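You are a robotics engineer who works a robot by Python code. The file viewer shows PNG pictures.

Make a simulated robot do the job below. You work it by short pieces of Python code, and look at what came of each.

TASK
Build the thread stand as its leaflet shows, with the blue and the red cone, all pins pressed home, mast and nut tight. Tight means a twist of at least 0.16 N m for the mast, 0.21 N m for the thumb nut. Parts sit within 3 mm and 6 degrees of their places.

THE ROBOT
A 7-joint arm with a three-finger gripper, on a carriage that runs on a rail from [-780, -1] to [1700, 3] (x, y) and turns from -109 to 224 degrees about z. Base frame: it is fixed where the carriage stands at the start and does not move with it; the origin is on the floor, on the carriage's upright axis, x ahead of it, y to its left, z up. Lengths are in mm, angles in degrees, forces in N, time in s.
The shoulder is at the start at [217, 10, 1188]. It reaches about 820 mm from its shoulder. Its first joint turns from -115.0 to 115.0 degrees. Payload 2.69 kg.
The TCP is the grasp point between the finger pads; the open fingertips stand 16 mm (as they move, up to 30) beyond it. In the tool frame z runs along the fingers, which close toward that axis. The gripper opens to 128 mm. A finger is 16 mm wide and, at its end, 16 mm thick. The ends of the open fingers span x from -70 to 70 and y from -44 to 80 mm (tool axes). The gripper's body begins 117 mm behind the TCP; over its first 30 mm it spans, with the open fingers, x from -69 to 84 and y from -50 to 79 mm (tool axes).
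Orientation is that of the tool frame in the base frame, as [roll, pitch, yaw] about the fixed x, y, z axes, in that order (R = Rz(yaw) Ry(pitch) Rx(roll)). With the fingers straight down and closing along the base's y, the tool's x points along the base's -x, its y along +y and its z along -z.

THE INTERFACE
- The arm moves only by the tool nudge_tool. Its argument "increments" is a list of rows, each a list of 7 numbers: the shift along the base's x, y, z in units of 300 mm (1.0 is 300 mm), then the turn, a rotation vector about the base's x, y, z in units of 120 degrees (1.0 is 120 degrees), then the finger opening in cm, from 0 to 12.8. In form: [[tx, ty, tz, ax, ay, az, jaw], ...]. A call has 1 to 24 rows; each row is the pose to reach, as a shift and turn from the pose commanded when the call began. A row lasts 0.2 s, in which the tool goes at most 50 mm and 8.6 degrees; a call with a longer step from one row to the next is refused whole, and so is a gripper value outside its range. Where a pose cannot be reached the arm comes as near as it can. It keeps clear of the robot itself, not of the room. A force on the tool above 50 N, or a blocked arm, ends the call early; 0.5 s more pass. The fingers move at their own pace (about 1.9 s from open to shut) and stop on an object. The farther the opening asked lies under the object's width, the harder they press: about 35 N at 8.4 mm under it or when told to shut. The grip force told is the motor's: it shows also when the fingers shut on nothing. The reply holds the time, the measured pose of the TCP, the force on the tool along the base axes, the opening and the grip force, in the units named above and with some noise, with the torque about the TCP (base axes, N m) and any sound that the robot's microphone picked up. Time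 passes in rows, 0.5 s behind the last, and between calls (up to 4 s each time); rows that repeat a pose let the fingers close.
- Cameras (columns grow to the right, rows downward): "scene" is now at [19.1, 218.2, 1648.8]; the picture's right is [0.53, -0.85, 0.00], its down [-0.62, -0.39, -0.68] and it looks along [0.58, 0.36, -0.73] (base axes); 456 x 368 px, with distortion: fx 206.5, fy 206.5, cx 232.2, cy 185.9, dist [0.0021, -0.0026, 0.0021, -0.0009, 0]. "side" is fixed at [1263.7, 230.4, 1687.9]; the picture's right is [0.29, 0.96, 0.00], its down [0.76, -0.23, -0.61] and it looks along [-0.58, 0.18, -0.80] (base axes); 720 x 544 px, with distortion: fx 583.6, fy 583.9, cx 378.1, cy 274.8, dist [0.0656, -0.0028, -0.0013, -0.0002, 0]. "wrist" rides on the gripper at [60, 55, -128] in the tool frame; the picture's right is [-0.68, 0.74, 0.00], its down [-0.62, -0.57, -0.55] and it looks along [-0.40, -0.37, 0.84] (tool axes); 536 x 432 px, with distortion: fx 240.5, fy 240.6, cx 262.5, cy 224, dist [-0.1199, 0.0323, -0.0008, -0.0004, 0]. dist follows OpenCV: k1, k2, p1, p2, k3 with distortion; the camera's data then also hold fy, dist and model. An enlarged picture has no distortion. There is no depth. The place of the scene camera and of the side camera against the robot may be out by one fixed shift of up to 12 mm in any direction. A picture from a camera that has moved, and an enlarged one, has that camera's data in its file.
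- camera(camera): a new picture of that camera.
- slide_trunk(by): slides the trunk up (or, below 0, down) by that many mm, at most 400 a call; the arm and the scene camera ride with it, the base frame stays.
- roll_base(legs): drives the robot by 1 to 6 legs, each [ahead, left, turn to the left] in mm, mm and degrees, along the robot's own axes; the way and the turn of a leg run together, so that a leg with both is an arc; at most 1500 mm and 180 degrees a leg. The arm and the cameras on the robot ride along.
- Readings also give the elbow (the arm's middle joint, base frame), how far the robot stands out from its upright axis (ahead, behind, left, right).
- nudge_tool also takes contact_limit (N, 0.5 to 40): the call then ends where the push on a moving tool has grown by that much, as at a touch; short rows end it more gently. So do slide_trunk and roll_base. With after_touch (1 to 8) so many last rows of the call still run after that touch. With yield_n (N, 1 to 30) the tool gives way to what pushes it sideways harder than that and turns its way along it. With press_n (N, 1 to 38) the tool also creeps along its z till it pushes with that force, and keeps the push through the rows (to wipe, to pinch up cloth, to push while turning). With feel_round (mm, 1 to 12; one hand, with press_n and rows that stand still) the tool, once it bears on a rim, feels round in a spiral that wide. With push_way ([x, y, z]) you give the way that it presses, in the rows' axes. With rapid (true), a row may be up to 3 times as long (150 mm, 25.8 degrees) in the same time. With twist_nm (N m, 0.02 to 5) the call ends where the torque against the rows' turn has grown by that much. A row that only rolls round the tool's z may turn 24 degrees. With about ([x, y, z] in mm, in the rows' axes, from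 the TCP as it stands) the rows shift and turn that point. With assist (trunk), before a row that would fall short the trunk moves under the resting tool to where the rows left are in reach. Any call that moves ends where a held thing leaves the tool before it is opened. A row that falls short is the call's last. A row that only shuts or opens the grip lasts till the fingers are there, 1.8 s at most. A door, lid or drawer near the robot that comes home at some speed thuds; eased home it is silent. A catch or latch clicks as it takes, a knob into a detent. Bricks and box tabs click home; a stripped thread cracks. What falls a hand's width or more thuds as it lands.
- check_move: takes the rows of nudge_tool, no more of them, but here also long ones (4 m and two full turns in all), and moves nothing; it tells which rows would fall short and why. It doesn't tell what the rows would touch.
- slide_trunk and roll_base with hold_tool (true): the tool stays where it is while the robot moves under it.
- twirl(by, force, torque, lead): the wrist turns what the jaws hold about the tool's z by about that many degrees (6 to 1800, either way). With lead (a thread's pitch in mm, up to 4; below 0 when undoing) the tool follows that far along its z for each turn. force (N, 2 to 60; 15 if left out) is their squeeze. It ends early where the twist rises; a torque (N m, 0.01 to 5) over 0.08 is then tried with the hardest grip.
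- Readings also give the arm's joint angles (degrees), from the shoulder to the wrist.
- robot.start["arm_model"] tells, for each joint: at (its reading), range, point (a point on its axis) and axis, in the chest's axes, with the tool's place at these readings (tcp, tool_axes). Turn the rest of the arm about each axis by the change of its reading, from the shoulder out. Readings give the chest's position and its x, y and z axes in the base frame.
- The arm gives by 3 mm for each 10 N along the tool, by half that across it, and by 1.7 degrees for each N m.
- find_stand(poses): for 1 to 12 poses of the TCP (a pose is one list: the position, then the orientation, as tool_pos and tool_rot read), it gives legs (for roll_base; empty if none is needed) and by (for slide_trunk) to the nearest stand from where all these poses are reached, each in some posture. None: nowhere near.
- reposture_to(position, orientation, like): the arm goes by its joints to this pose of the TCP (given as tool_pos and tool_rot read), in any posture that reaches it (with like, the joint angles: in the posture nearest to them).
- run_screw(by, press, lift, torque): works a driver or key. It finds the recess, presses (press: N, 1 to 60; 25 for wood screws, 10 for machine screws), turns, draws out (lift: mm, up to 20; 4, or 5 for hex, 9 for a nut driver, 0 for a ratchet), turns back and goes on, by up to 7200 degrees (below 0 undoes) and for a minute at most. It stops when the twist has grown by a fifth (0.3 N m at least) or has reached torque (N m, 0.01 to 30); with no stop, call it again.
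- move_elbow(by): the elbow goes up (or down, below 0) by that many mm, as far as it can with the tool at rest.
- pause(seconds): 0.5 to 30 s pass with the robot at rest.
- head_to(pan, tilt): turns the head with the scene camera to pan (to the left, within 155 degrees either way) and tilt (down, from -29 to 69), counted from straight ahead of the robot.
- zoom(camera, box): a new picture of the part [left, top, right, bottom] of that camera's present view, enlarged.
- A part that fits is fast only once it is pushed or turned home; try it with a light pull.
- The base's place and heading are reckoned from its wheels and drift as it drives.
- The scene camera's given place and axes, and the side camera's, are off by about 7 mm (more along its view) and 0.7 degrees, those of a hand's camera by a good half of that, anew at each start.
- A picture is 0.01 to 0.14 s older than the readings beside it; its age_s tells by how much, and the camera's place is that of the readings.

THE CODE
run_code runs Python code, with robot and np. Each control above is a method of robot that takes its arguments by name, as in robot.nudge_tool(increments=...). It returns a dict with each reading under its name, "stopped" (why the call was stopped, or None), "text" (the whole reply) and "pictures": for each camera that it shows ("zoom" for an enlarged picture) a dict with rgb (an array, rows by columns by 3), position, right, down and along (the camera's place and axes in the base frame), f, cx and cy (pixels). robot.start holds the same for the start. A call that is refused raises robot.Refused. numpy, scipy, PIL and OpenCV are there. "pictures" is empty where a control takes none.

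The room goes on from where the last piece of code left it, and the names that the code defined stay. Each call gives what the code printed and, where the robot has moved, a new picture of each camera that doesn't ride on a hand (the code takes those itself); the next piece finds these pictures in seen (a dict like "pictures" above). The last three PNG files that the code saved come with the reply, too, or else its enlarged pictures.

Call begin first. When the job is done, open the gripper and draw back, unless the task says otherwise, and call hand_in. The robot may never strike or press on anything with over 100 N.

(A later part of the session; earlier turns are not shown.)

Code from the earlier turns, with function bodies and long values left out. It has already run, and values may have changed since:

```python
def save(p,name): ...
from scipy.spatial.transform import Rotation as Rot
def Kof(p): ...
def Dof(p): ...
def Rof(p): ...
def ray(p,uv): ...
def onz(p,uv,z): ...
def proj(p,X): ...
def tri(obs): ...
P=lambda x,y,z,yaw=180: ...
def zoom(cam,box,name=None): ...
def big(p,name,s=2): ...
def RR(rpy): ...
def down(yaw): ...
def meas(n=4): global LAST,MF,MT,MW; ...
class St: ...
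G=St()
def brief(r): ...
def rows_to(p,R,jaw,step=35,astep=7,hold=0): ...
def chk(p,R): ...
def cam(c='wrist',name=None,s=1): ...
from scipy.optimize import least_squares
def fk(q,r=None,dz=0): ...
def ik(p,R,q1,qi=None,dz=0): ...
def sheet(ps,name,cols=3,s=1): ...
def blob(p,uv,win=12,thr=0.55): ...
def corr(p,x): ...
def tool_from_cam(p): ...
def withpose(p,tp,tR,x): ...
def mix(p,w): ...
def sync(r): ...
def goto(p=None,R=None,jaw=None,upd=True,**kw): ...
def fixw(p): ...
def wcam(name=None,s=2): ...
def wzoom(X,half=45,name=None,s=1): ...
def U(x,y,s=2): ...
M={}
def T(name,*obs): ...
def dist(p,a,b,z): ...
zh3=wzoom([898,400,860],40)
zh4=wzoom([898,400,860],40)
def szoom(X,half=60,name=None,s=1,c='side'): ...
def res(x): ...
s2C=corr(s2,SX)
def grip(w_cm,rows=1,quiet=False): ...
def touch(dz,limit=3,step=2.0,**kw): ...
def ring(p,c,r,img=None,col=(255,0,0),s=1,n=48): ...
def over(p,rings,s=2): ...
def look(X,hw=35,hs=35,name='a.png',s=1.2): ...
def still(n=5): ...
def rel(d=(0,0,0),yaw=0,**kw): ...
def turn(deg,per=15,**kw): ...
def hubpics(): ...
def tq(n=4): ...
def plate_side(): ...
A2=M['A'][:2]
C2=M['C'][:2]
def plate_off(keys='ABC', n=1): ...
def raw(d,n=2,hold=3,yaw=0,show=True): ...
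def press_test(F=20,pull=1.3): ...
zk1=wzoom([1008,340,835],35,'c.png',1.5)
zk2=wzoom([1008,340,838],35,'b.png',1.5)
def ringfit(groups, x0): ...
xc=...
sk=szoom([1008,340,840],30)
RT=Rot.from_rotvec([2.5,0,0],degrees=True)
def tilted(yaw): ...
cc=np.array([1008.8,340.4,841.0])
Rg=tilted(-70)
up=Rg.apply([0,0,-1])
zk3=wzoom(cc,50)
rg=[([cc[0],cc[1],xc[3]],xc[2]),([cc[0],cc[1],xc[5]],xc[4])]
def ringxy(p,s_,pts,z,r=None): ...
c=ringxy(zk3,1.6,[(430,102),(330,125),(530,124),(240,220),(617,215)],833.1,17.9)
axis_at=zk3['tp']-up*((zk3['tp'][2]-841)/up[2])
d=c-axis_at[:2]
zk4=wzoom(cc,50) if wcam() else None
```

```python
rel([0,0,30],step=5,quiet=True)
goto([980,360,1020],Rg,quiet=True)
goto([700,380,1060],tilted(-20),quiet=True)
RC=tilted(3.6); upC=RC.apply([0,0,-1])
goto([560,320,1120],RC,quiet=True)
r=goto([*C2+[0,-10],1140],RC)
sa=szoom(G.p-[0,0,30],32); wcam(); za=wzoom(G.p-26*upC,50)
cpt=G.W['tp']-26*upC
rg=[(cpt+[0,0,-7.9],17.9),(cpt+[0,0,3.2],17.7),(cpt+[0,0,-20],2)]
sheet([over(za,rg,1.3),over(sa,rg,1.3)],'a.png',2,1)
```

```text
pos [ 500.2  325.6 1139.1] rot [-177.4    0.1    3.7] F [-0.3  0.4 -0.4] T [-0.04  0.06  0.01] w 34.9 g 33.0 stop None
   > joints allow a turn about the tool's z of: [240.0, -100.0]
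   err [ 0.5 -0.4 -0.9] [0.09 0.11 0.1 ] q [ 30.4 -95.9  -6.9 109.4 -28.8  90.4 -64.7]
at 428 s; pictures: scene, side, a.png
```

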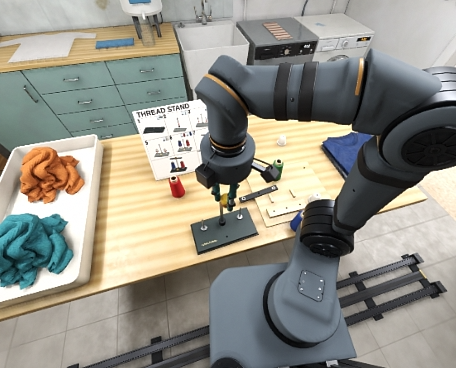

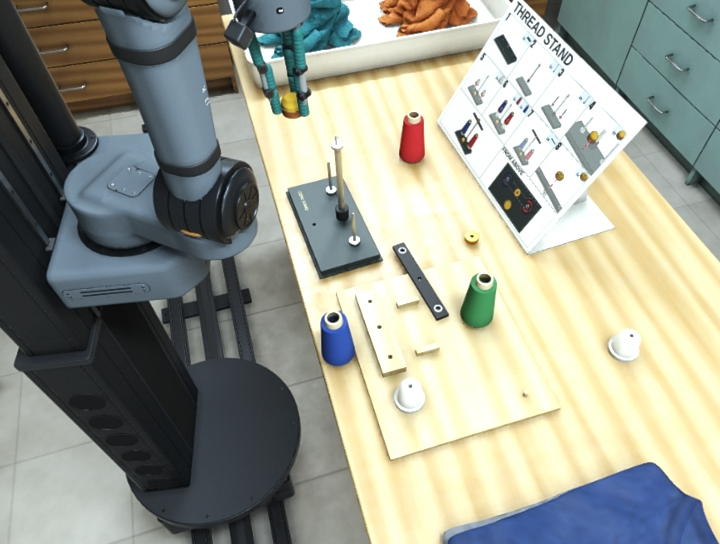

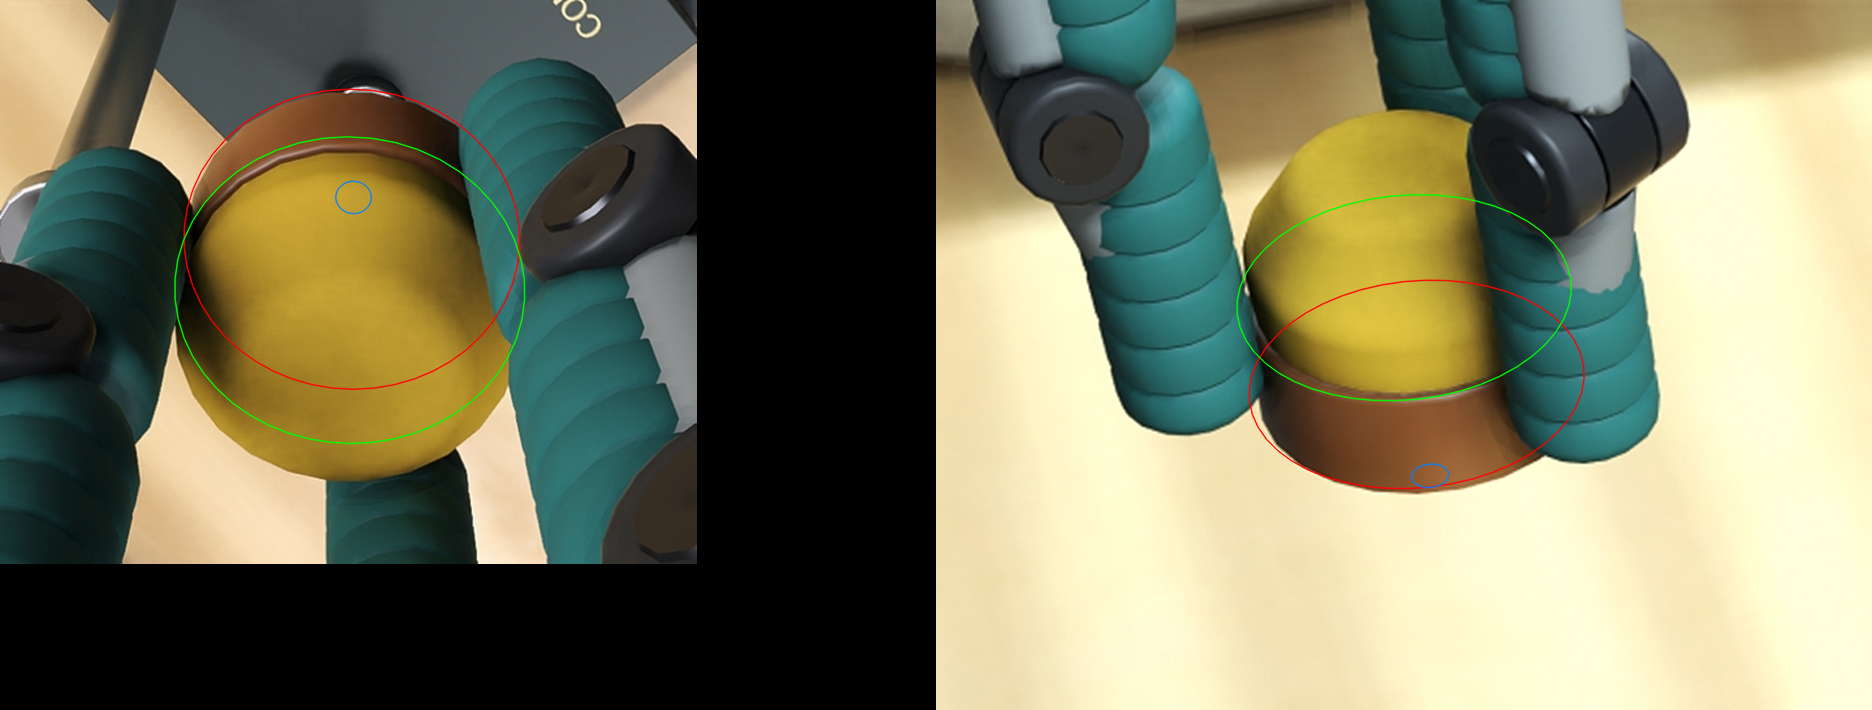

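```python
def cpose(zc_,dx=0,dy=0): return np.array([C2[0]+dx,C2[1]-0.4+dy,zc_])+26*upC
goto(cpose(1000),RC,quiet=True)
goto(cpose(925),RC,step=15,quiet=True)
r=goto(cpose(915),RC,step=5)
tp=plate_off('C')
wcam('b.png'); szoom([498,365,1000],85,'a.png',1.3)
```

```text
pos [499.8 335.5 941.1] rot [-177.5    0.     3.7] F [-0.2 -0.4 -0.3] T [-0.05 -0.01 -0.01] w 34.9 g 33.4 stop None
   > joints allow a turn about the tool's z of: [230.0, -130.0]
   err [0.03 1.03 0.12] [0.  0.  0.1] q [  43.8 -106.1   19.5  130.4  -12.4   33.   -46.5]
holes ['C'] true tool minus assumed [ 0.57  0.11 -0.  ] res [-0. -0. -0.] tool at [500.29 334.72 941.  ] cmd [499.78 334.57 940.99]
at 431 s; pictures: scene, side, b.png, a.png
```

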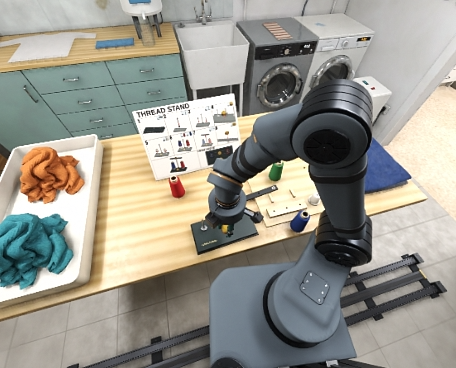

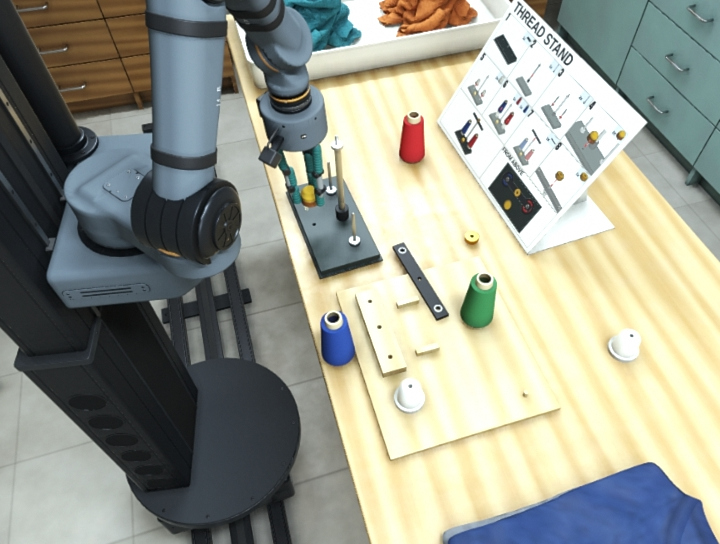

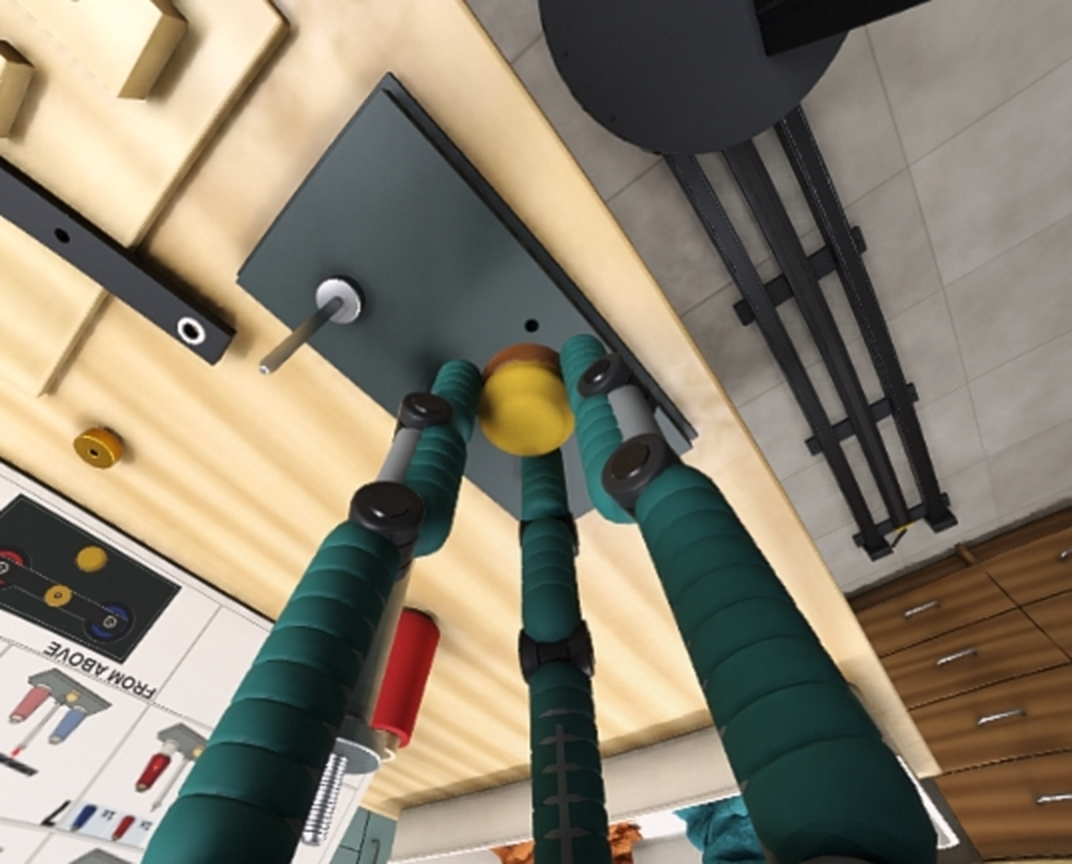

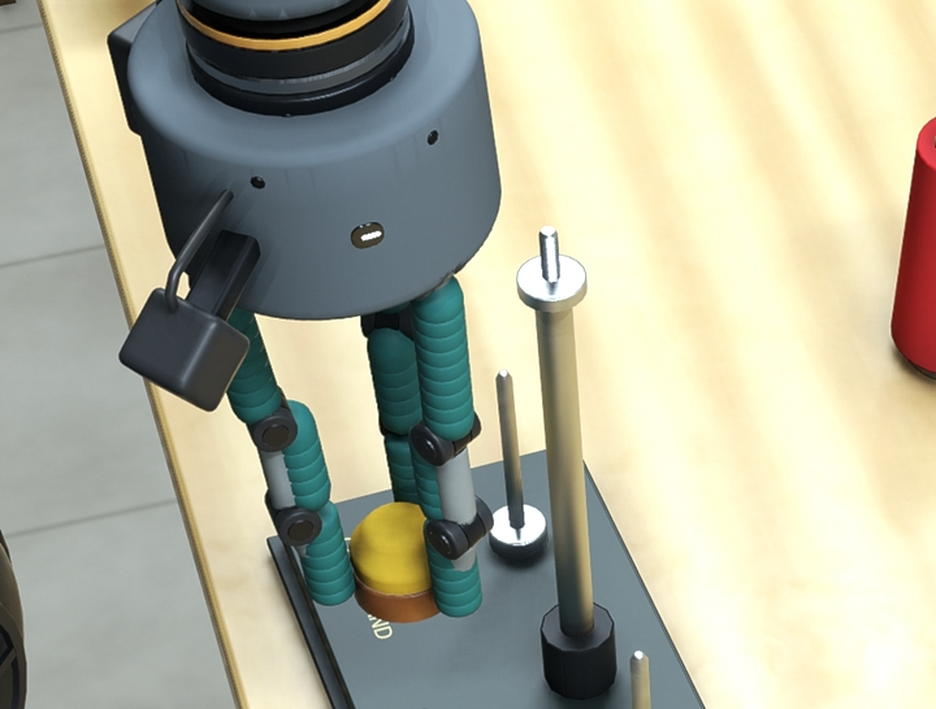

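```python
r=goto(cpose(890,-0.5,-0.1),RC,step=3,contact_limit=3,upd=False)
if not r['stopped']:
    r=goto(cpose(868,-0.5,-0.1),RC,step=2,contact_limit=3,upd=False)
sb=szoom([498,375,1020],45); sa=szoom([*C2,855],30); sheet([sa,sb],'a.png',2,1.1)
```

```text
pos [499.2 334.2 915.1] rot [-177.4    0.     3.7] F [ 0.4 -1.5 -0.5] T [-0.01  0.    0.  ] w 34.9 g 33.5 stop None
   > joints allow a turn about the tool's z of: [230.0, -130.0]
   err [-0.07 -0.17 -0.88] [0.1  0.01 0.1 ] q [  44.7 -107.    24.3  131.1  -11.6   26.5  -44. ]
pos [499.8 334.3 893.1] rot [-177.4    0.1    3.7] F [ 0.3  0.1 -0.5] T [-0.03 -0.01 -0.01] w 34.9 g 33.1 stop None
   > joints allow a turn about the tool's z of: [230.0, -140.0]
   err [ 0.53 -0.07 -0.88] [0.09 0.11 0.1 ] q [  45.6 -107.7   28.8  131.3  -11.4   21.   -41.5]
at 436 s; pictures: scene, side, a.png
```

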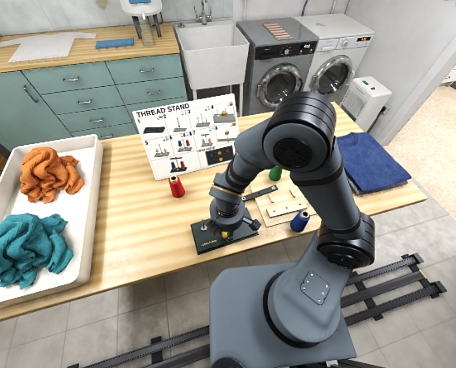

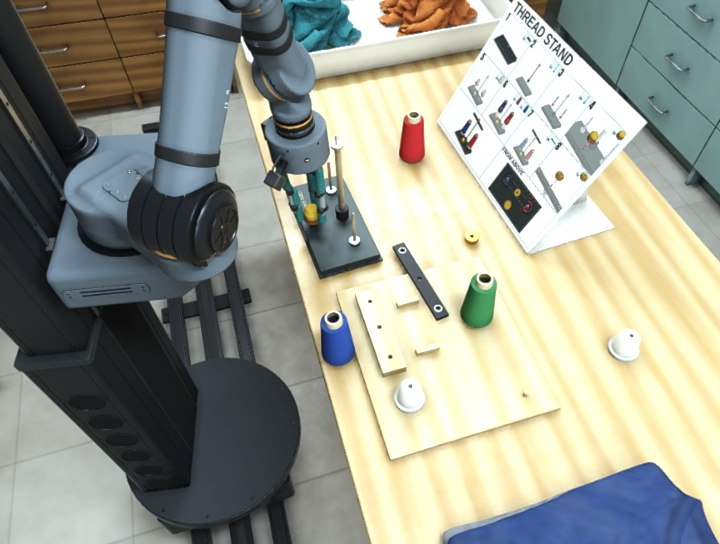

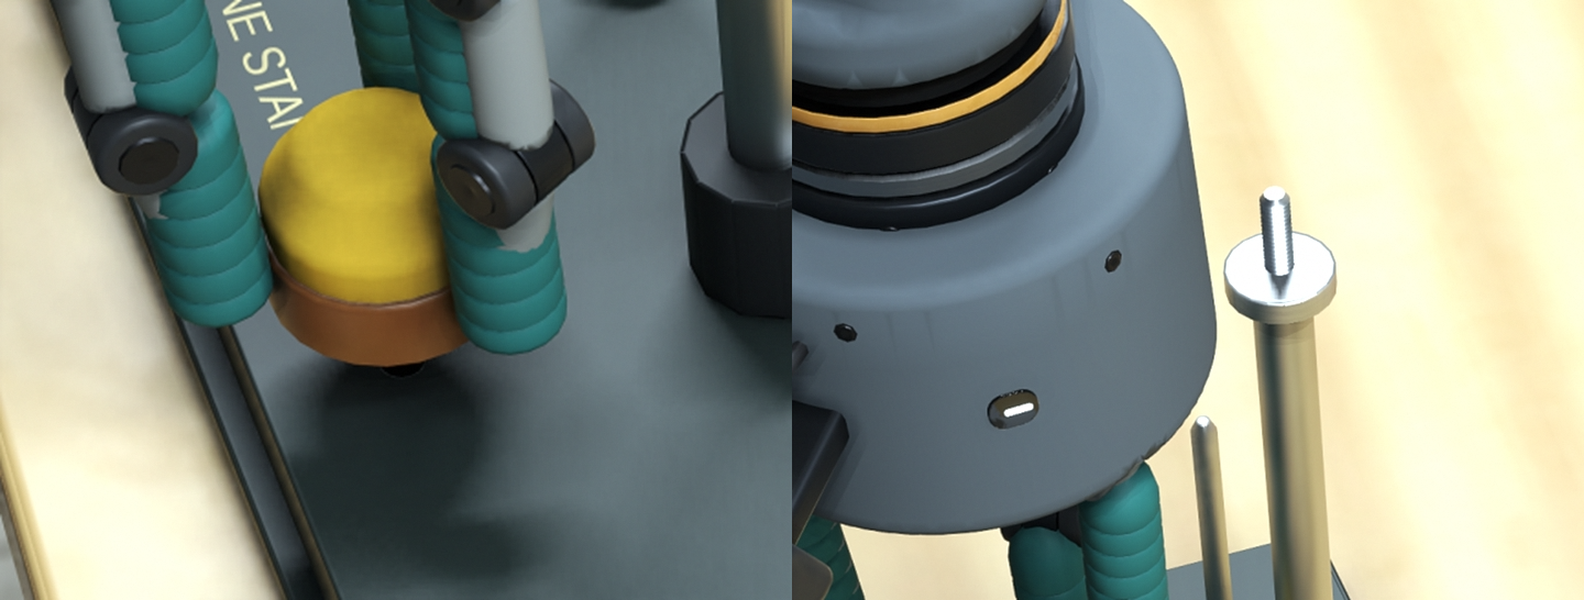

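```python
rel([0.1,0.5,0],quiet=True)
r=touch(-23,4,1.0); still()
sb=szoom([498,375,1020],45); sa=szoom([*C2,855],30); sheet([sa,sb],'a.png',2,1.1)
```

```text
pos [498.4 334.6 876.9] rot [-177.6    0.1    3.7] F [0.7 0.8 1.1] T [-0.1  -0.02 -0.07] w 34.9 g 32.4 stop stopped in row 21: the force on the tool changed by as much as was asked; the commanded pose now lies on the row's line, as far along as the tool got
   > joints allow a turn about the tool's z of: [230.0, -160.0]
   > heard: snap
   > stopped in row 21: the force on the tool changed by as much as was asked; the commanded pose now lies on the row's line, as far along as the tool got
pos [498.4 334.6 876.9] rot [-177.6    0.1    3.7] F [-0.3  0.7  0. ] T [-0.15  0.06  0.01] w 34.9 g 33.5 stop None
   > mean force: [0.56, 1.19, 0.44]
   > joints allow a turn about the tool's z of: [230.0, -160.0]
at 443 s; pictures: scene, side, a.png
```

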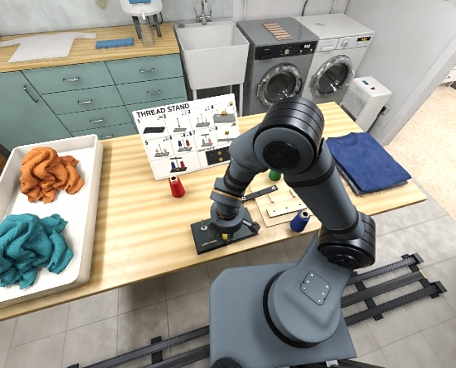

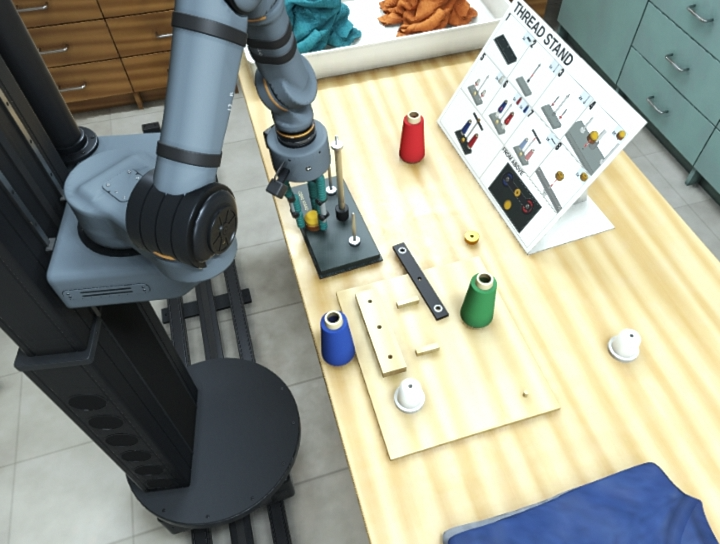

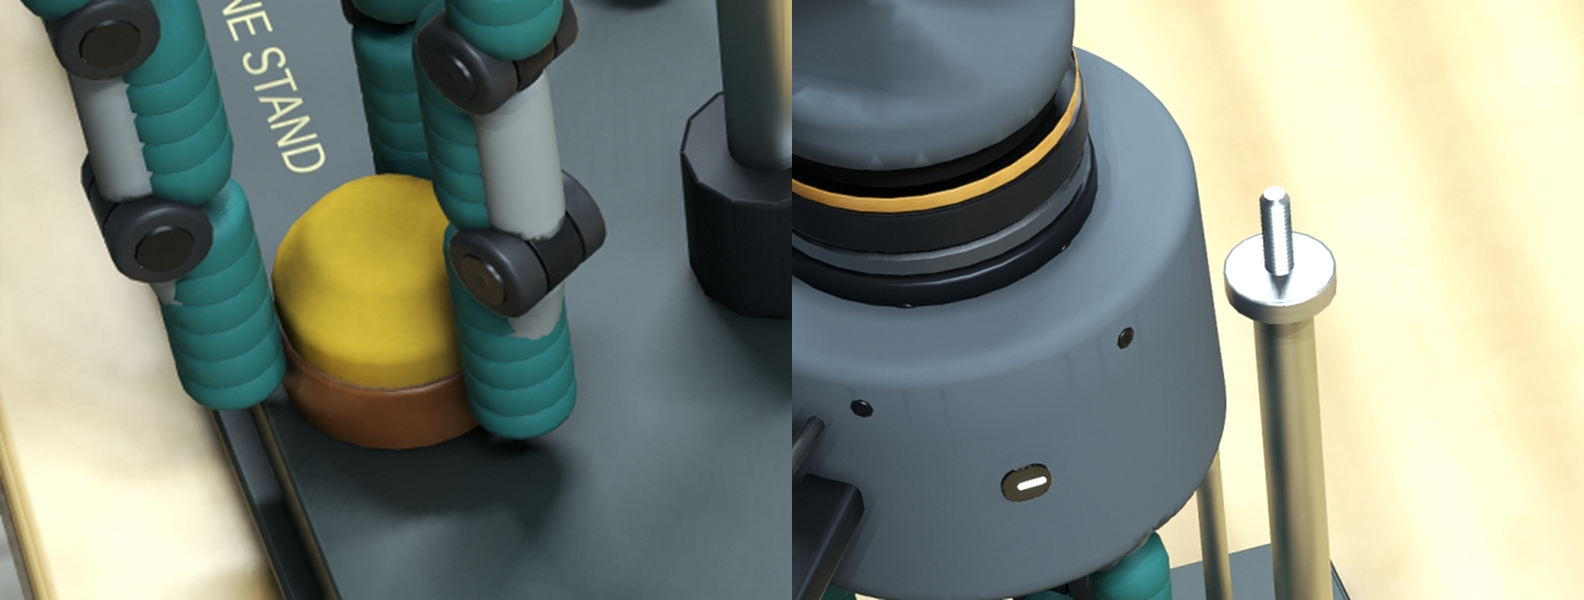

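```python
press_test(15,1.5)
grip(4.6,2)
G.p[2]=G.last['tool_pos'][2]
goto(G.p+[0,-1,60],step=6,quiet=True,contact_limit=5)
goto(G.p+[0,-15,90],quiet=True)
goto([600,350,1100],-30,quiet=True)
szoom([496,380,880],60,'a.png',1.3)
goto([800,400,1040],-60,quiet=True,jaw=7.0)
r=goto([896.8,395.4,960],-60)
wcam(); zh5=wzoom(M['h1']-[0,0,20],55,'b.png',1.6)
```

```text
raw [ 0.   0.  -1.5] cmd z 875.4 pos [498.4, 334.6, 876.9] F [1.02, 0.86, 3.41] T [-0.12, 0.06, 0.01]  []
  raw [ 0.   0.  -1.5] cmd z 873.9 pos [498.4, 334.6, 876.9] F [3.42, 1.61, 9.97] T [-0.12, -0.01, 0.05]  []
  raw [ 0.   0.  -1.5] cmd z 872.4 pos [498.4, 334.6, 876.9] F [3.75, 1.42, 12.84] T [-0.13, -0.03, -0.01]  []
  raw [ 0.   0.  -1.5] cmd z 870.9 pos [498.4, 334.5, 876.9] F [2.73, 1.79, 18.16] T [-0.15, -0.07, 0.0]  []
  raw [0. 0. 6.] cmd z 876.9 pos [498.3, 334.6, 876.9] F [2.31, 0.26, -0.23] T [-0.04, 0.06, -0.01]  []
  raw [0.  0.  1.5] cmd z 878.4 pos [498.3, 334.6, 876.9] F [2.48, -0.06, -3.18] T [-0.05, 0.07, 0.01]  []
  raw [ 0.   0.  -1.5] cmd z 876.9 pos [498.3, 334.6, 876.9] F [2.87, -0.08, 0.21] T [-0.06, 0.0, -0.04]  []
pos [498.  336.1 876.1] rot [-177.4    0.1    3.7] F [-0.2  0.7 -0.4] T [ 0.02  0.   -0.05] w 46.0 g 0.1 stop None
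   > mean force: [1.19, -0.13, 0.21]
   > joints allow a turn about the tool's z of: [230.0, -160.0]
pos [895.2 395.5 960.1] rot [179.8   0.1 -60.2] F [ 0.  -0.1  0. ] T [-0.01 -0.02  0.  ] w 70.0 g 0.0 stop None
   > joints allow a turn about the tool's z of: [240.0, -100.0]
   err [-1.6  0.1  0.1] [-0.01  0.22 -0.2 ] q [ 71.8 -56.4  27.1 109.2 -13.2  51.1 -69.3]
at 461 s; pictures: scene, side, a.png, b.png
```

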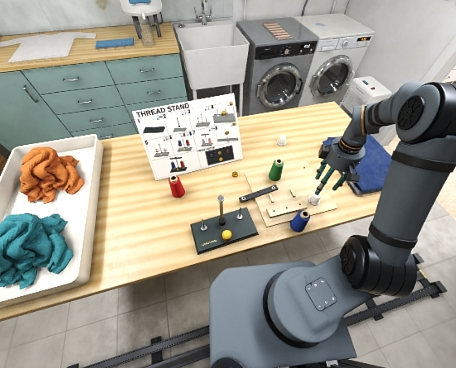

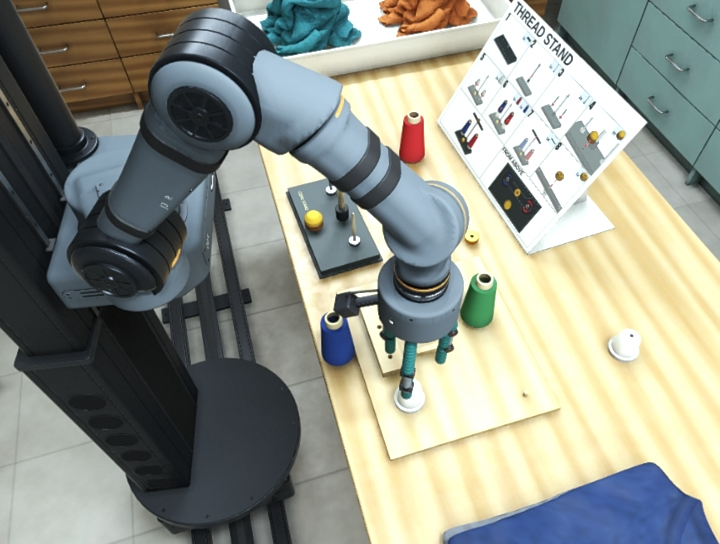

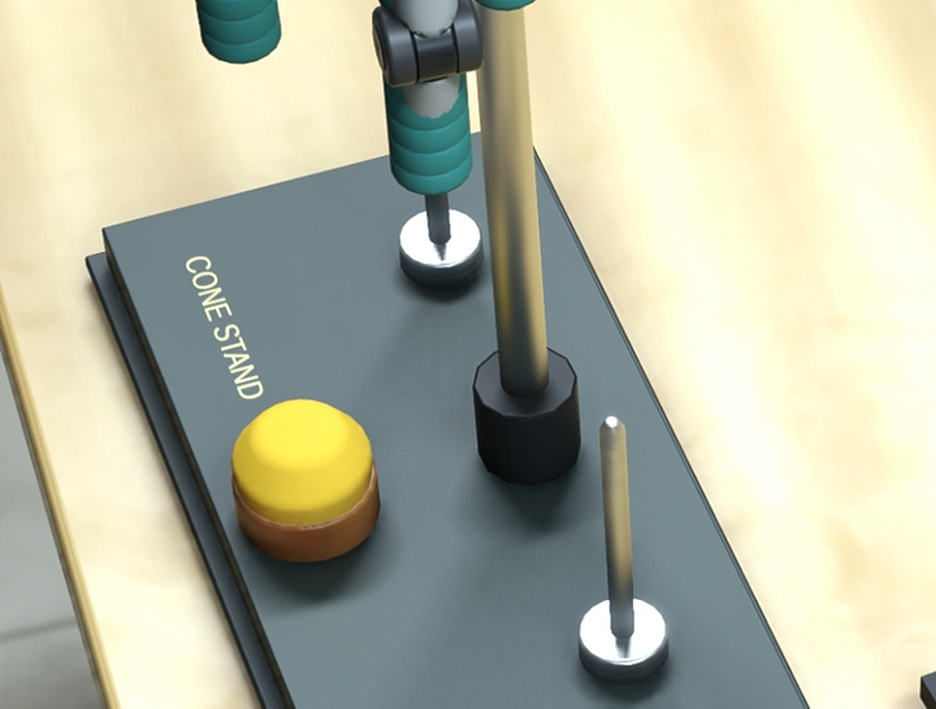

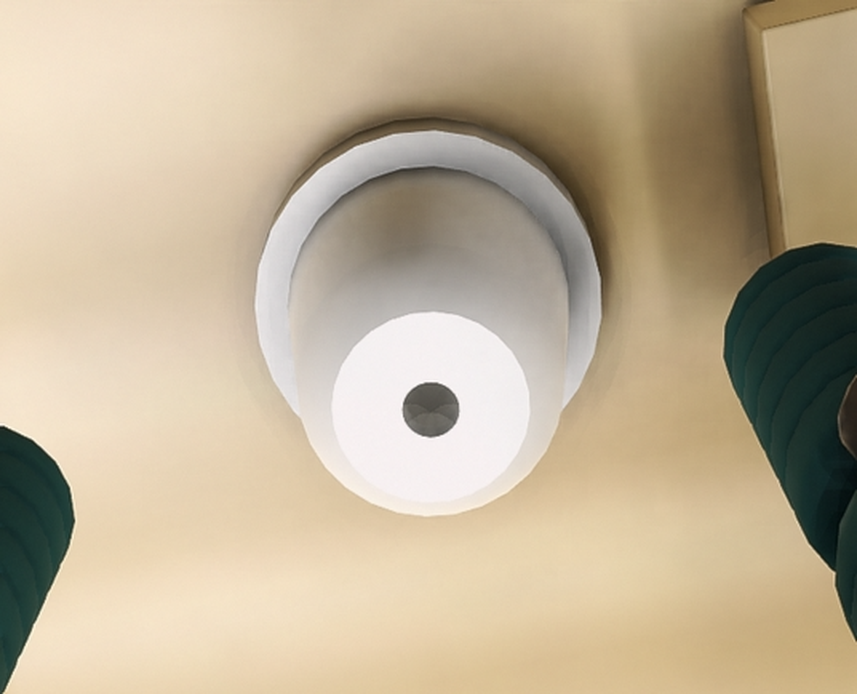

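```python
T('h1',(zh3,(247,657-434)),(zh4,(306,659-434)),(s2C,(344,74)),(zh5,U(431,409,1.6)))
for z in (875.5,877): print(z,onz(zh5,U(431,409,1.6),z))
for z in (833,835,837): print(z,ringxy(zh5,1.6,[(428,131),(257,305),(601,300),(310,178),(548,176),(280,395),(578,393)],z),ringxy(zh5,1.6,[(428,167),(289,300),(568,298),(330,204),(527,203)],z))
```

```text
h1 [896.71 395.33 877.46] [1.55, 1.07, 0.42, 0.14]
875.5 [896.8  395.91 875.5 ]
877 [896.7  395.36 877.  ]
833 [897.04 397.69  24.39] [897.02 397.28  19.62]
835 [896.93 397.07  24.2 ] [896.91 396.66  19.46]
837 [896.81 396.44  24.  ] [896.79 396.03  19.31]
at 461 s; pictures: none, as the robot has not moved
```

```python
hx,hy=896.8,395.8
goto([hx,hy,915],-60,jaw=5.4,quiet=True,step=15)
goto([hx,hy,876],-60,step=6,contact_limit=3,quiet=True)
wcam(); zh6=wzoom([hx,hy,855],65)
grip(4.2,2)
r=touch(-16,2.5,0.7)
rel([0,0,0.6],quiet=True)
grip(3.6,2); grip(0,3)
wcam(); zh7=wzoom([hx,hy,855],65); sheet([zh6,zh7],'a.png',2,1.4)
```

```text
pos [895.9 396.  876.3] rot [-180.    -0.3  -60. ] F [-0.4  0.   0. ] T [0.   0.04 0.  ] w 42.0 g 0.1 stop None
   > mean force: [0.04, 0.0, -0.01]
   > joints allow a turn about the tool's z of: [240.0, -110.0]
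pos [895.4 396.4 867.7] rot [-180.    -0.3  -60. ] F [-0.4  0.2  0.1] T [0.   0.01 0.02] w 42.0 g 0.1 stop stopped in row 16: the force on the tool changed by as much as was asked; the commanded pose now lies on the row's line, as far along as the tool got
   > joints allow a turn about the tool's z of: [240.0, -110.0]
   > stopped in row 16: the force on the tool changed by as much as was asked; the commanded pose now lies on the row's line, as far along as the tool got
pos [897.  395.5 866.9] rot [-180.    -0.3  -60. ] F [ 0.3 -0.2  0.9] T [-0.04 -0.04 -0.01] w 38.8 g 6.5 stop None
   > mean force: [-0.07, -0.06, 0.22]
   > joints allow a turn about the tool's z of: [240.0, -110.0]
pos [897.  395.5 866.9] rot [-180.    -0.3  -60. ] F [-1.  -0.5 -0.4] T [ 0.01  0.01 -0.02] w 38.0 g 31.1 stop None
   > mean force: [-0.1, -0.06, 0.1]
   > joints allow a turn about the tool's z of: [240.0, -110.0]
at 471 s; pictures: scene, side, a.png
```

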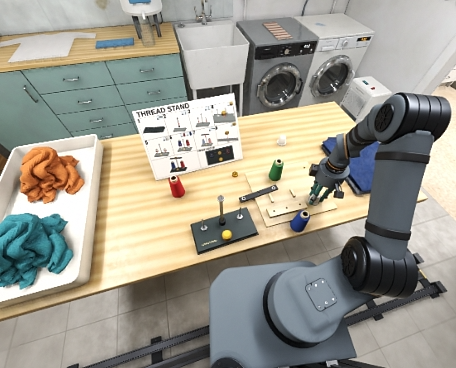

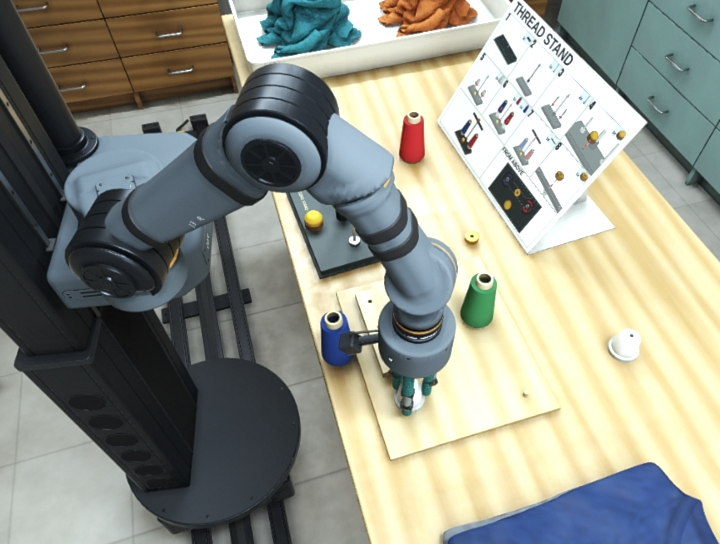

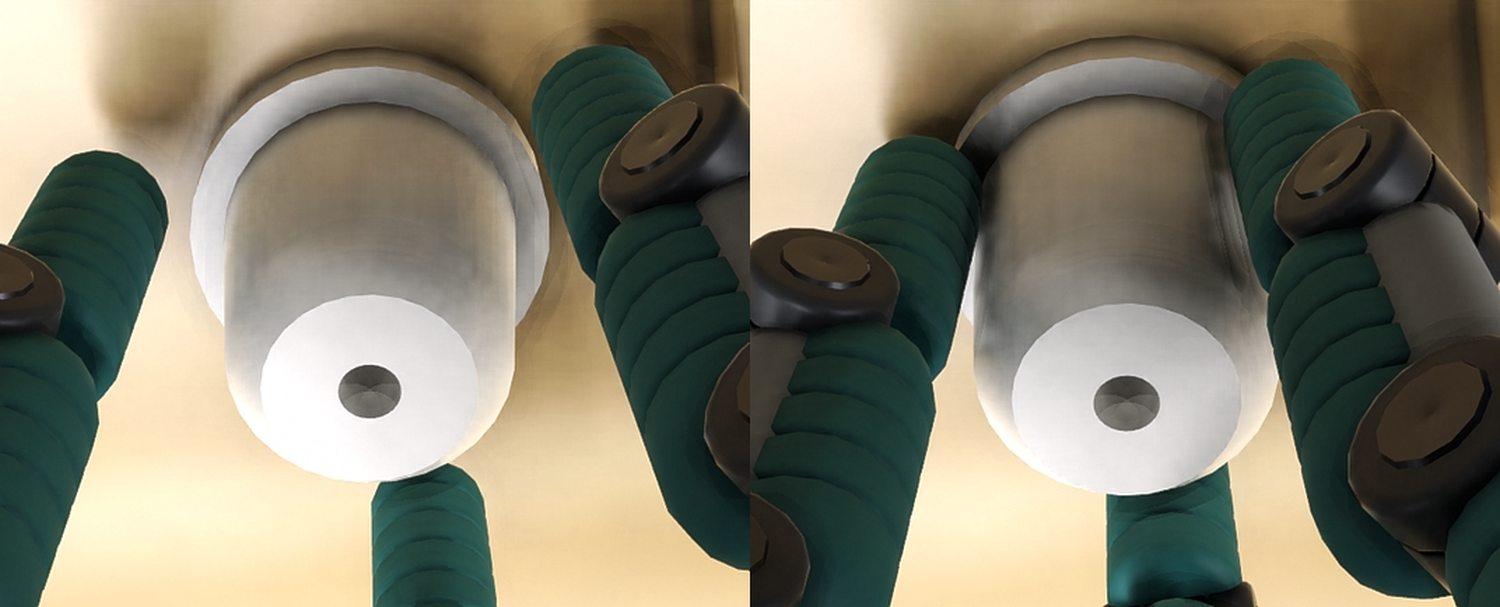

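```python
rel([0,0,25],step=4,quiet=True)
goto([880,400,1020],-60,quiet=True)
goto([640,440,1115],-86.4,quiet=True)
goto([*A2,1115],-86.4,quiet=True)
goto([*A2,1045],-86.4,step=15,quiet=True)
r=goto([*A2,1040],-86.4)
wcam('b.png'); za=wzoom([*A2,900],25); zt=wzoom(G.p,50)
tpos=G.W['tp']
print(proj(za,[[*A2,921],[*A2,848]])*1.3)
sheet([over(za,[([*A2,921],1.2),([*A2,848.2],10.7)],1.3),over(zt,[(tpos+[0,0,9],3.5),(tpos+[0,0,-31],24.2)],1.3)],'a.png',2,1)
```

```text
pos [ 425.6  390.3 1038.7] rot [-179.8    0.   -86.3] F [ 0.   0.6 -0.9] T [-0.02  0.02  0.03] w 38.0 g 31.4 stop None
   > joints allow a turn about the tool's z of: [140.0, -200.0]
   err [ 0.82  1.26 -1.3 ] [ 0.01 -0.2   0.1 ] q [ 20.3 -82.3  12.9 110.1 -18.4  66.9  29.8]
[[350.52 366.68]
 [344.35 123.86]]
at 481 s; pictures: scene, side, b.png, a.png
```

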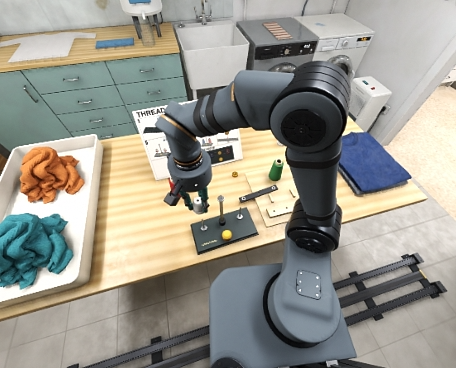

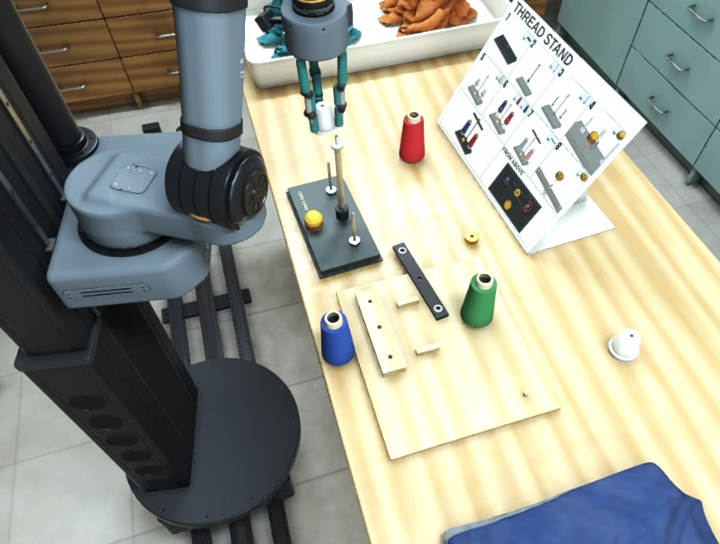

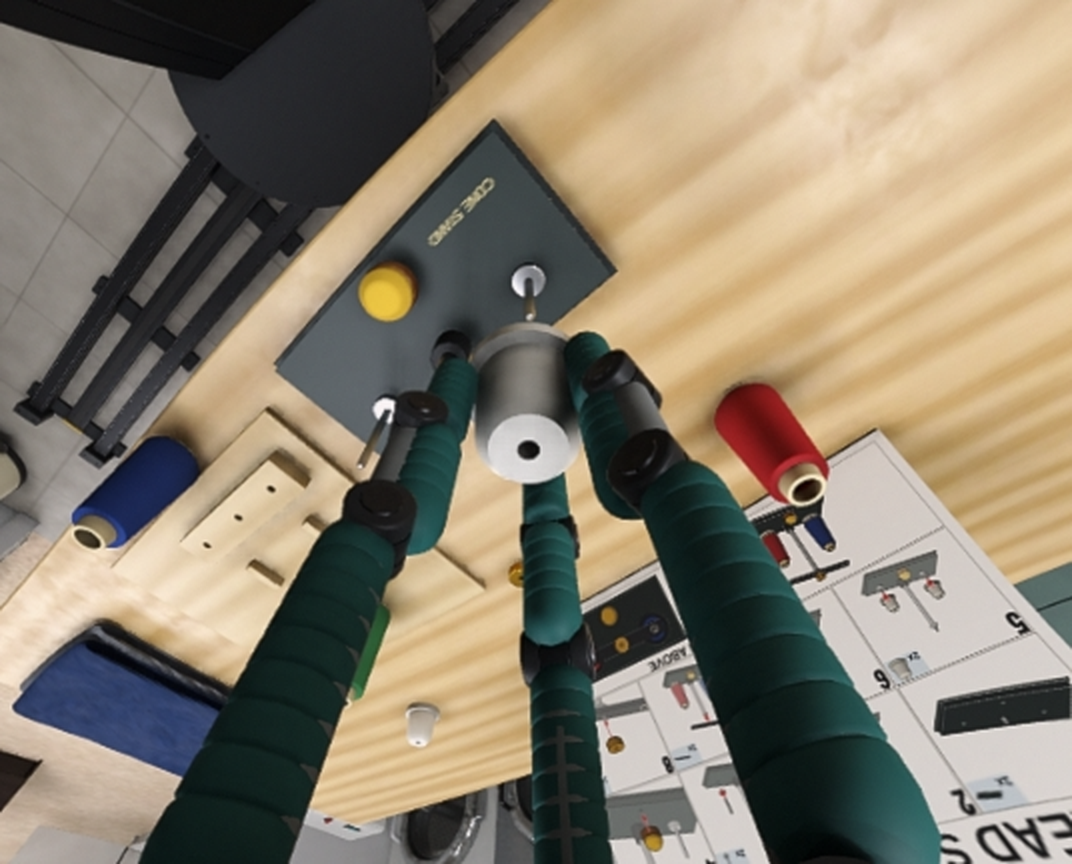

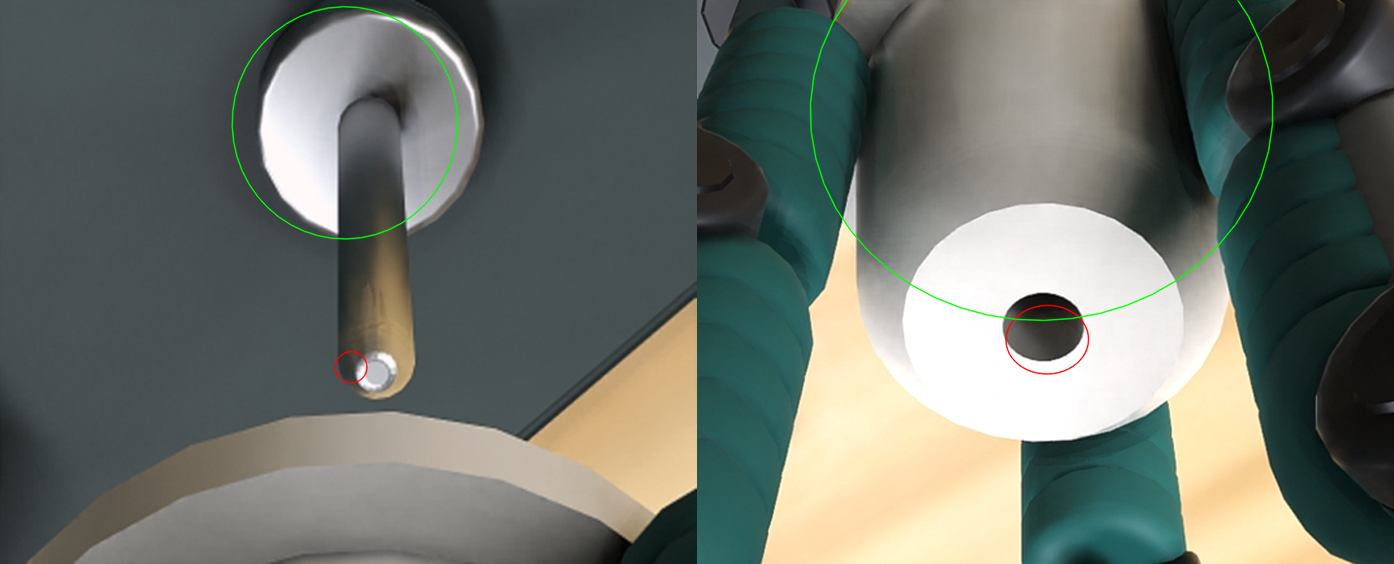

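```python
a1=onz(za,U(376,372,1.3),921); a2=onz(za,U(371,124,1.3),848.2); print(a1,a2,tpos)
for dz in (9,7): print(onz(zt,U(1043-697,327,1.3),tpos[2]+dz)-tpos)
d=(a1+a2)[:2]/2-tpos[:2]; print(d)
rel([d[0],d[1],-60],step=12,quiet=True)
r=rel([0,0,-10],step=3,contact_limit=3)
sa=szoom([*A2,930],35); tpos=G.p+[-d[0],-d[1],0]*np.array(0)
wcam(); za=wzoom([*A2,870],35)
sheet([over(za,[([*a2[:2],848.2],10.7)],1.3),over(sa,[([423.2,389.1,G.p[2]-39],24.2),([423.2,389.1,921],1.2)],1.3)],'a.png',2,1)
```

```text
[423.52 390.55 921.  ] [422.78 390.56 848.2 ] [ 424.96  389.35 1039.79]
[-0.54 -1.21  9.  ]
[ 0.25 -0.16  7.  ]
[-1.81  1.21]
pos [423.2 390.6 969.9] rot [-179.9    0.1  -86.4] F [ 0.4  0.2 -0.8] T [-0.01  0.06  0.  ] w 38.0 g 31.9 stop None
   > joints allow a turn about the tool's z of: [140.0, -200.0]
   err [0.11 0.17 0.09] [ 0.1  -0.06 -0.01] q [ 22.7 -85.   21.8 115.9 -13.   49.3  35.4]
at 483 s; pictures: scene, side, a.png
```

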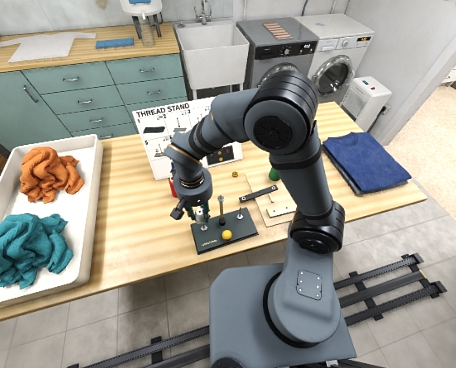

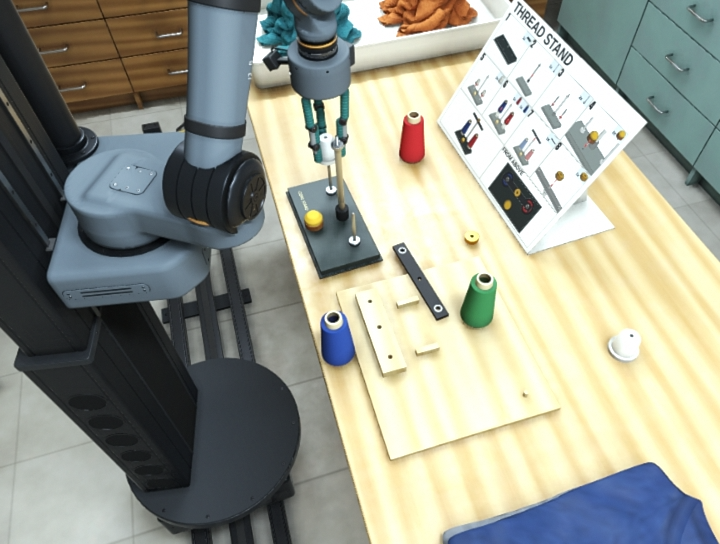

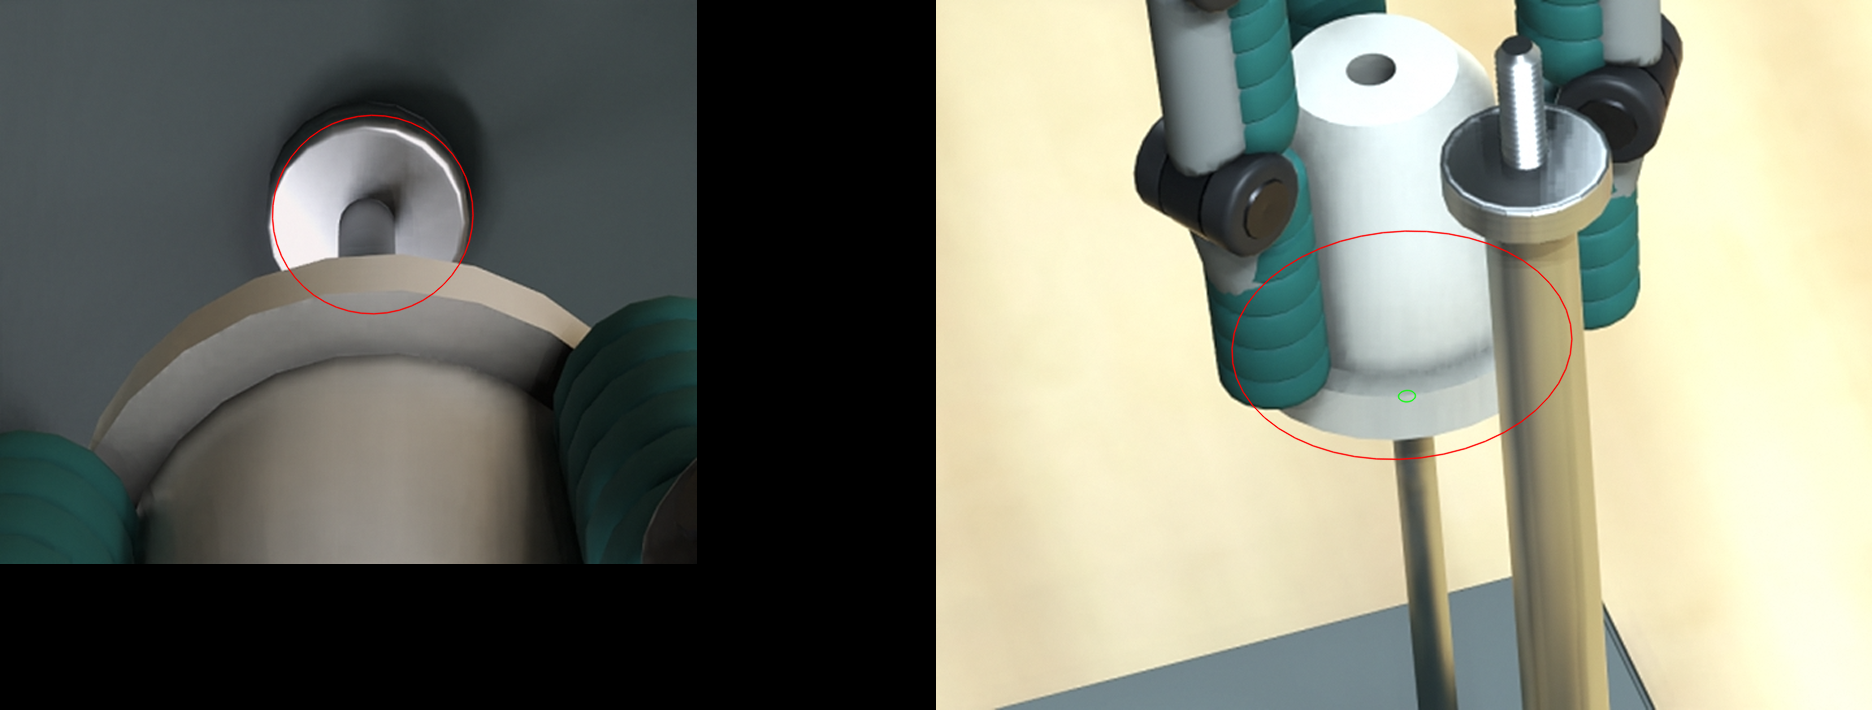

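```python
rel([0.6,0.7,0],quiet=True)
r=touch(-30,3,1.3); still(3)
if not r['stopped']:
    r=touch(-30,3,1.3); still(3)
za,sa=look([*A2,890],50,40)
```

```text
pos [424.2 391.7 941.4] rot [-179.9    0.1  -86.4] F [ 0.1  0.6 -0.3] T [ 0.01 -0.01 -0.01] w 38.0 g 31.0 stop None
   > joints allow a turn about the tool's z of: [140.0, -210.0]
pos [424.2 391.7 941.6] rot [-179.9    0.1  -86.4] F [-0.3 -0.7  0.8] T [-0.01 -0.02  0.01] w 38.0 g 31.5 stop None
   > mean force: [-0.04, 0.01, -0.3]
   > joints allow a turn about the tool's z of: [140.0, -210.0]
pos [424.5 391.7 910.5] rot [-179.9    0.1  -86.4] F [ 2.1 -0.1 -0.7] T [-0.01  0.02 -0.01] w 38.0 g 31.2 stop None
   > joints allow a turn about the tool's z of: [140.0, -210.0]
pos [424.4 391.7 910.4] rot [-179.9    0.   -86.4] F [ 2.5 -0.9 -0.1] T [-0.05 -0.01  0.  ] w 38.0 g 31.5 stop None
   > mean force: [2.4, -0.5, 0.67]
   > joints allow a turn about the tool's z of: [140.0, -210.0]
at 496 s; pictures: scene, side, a.png
```

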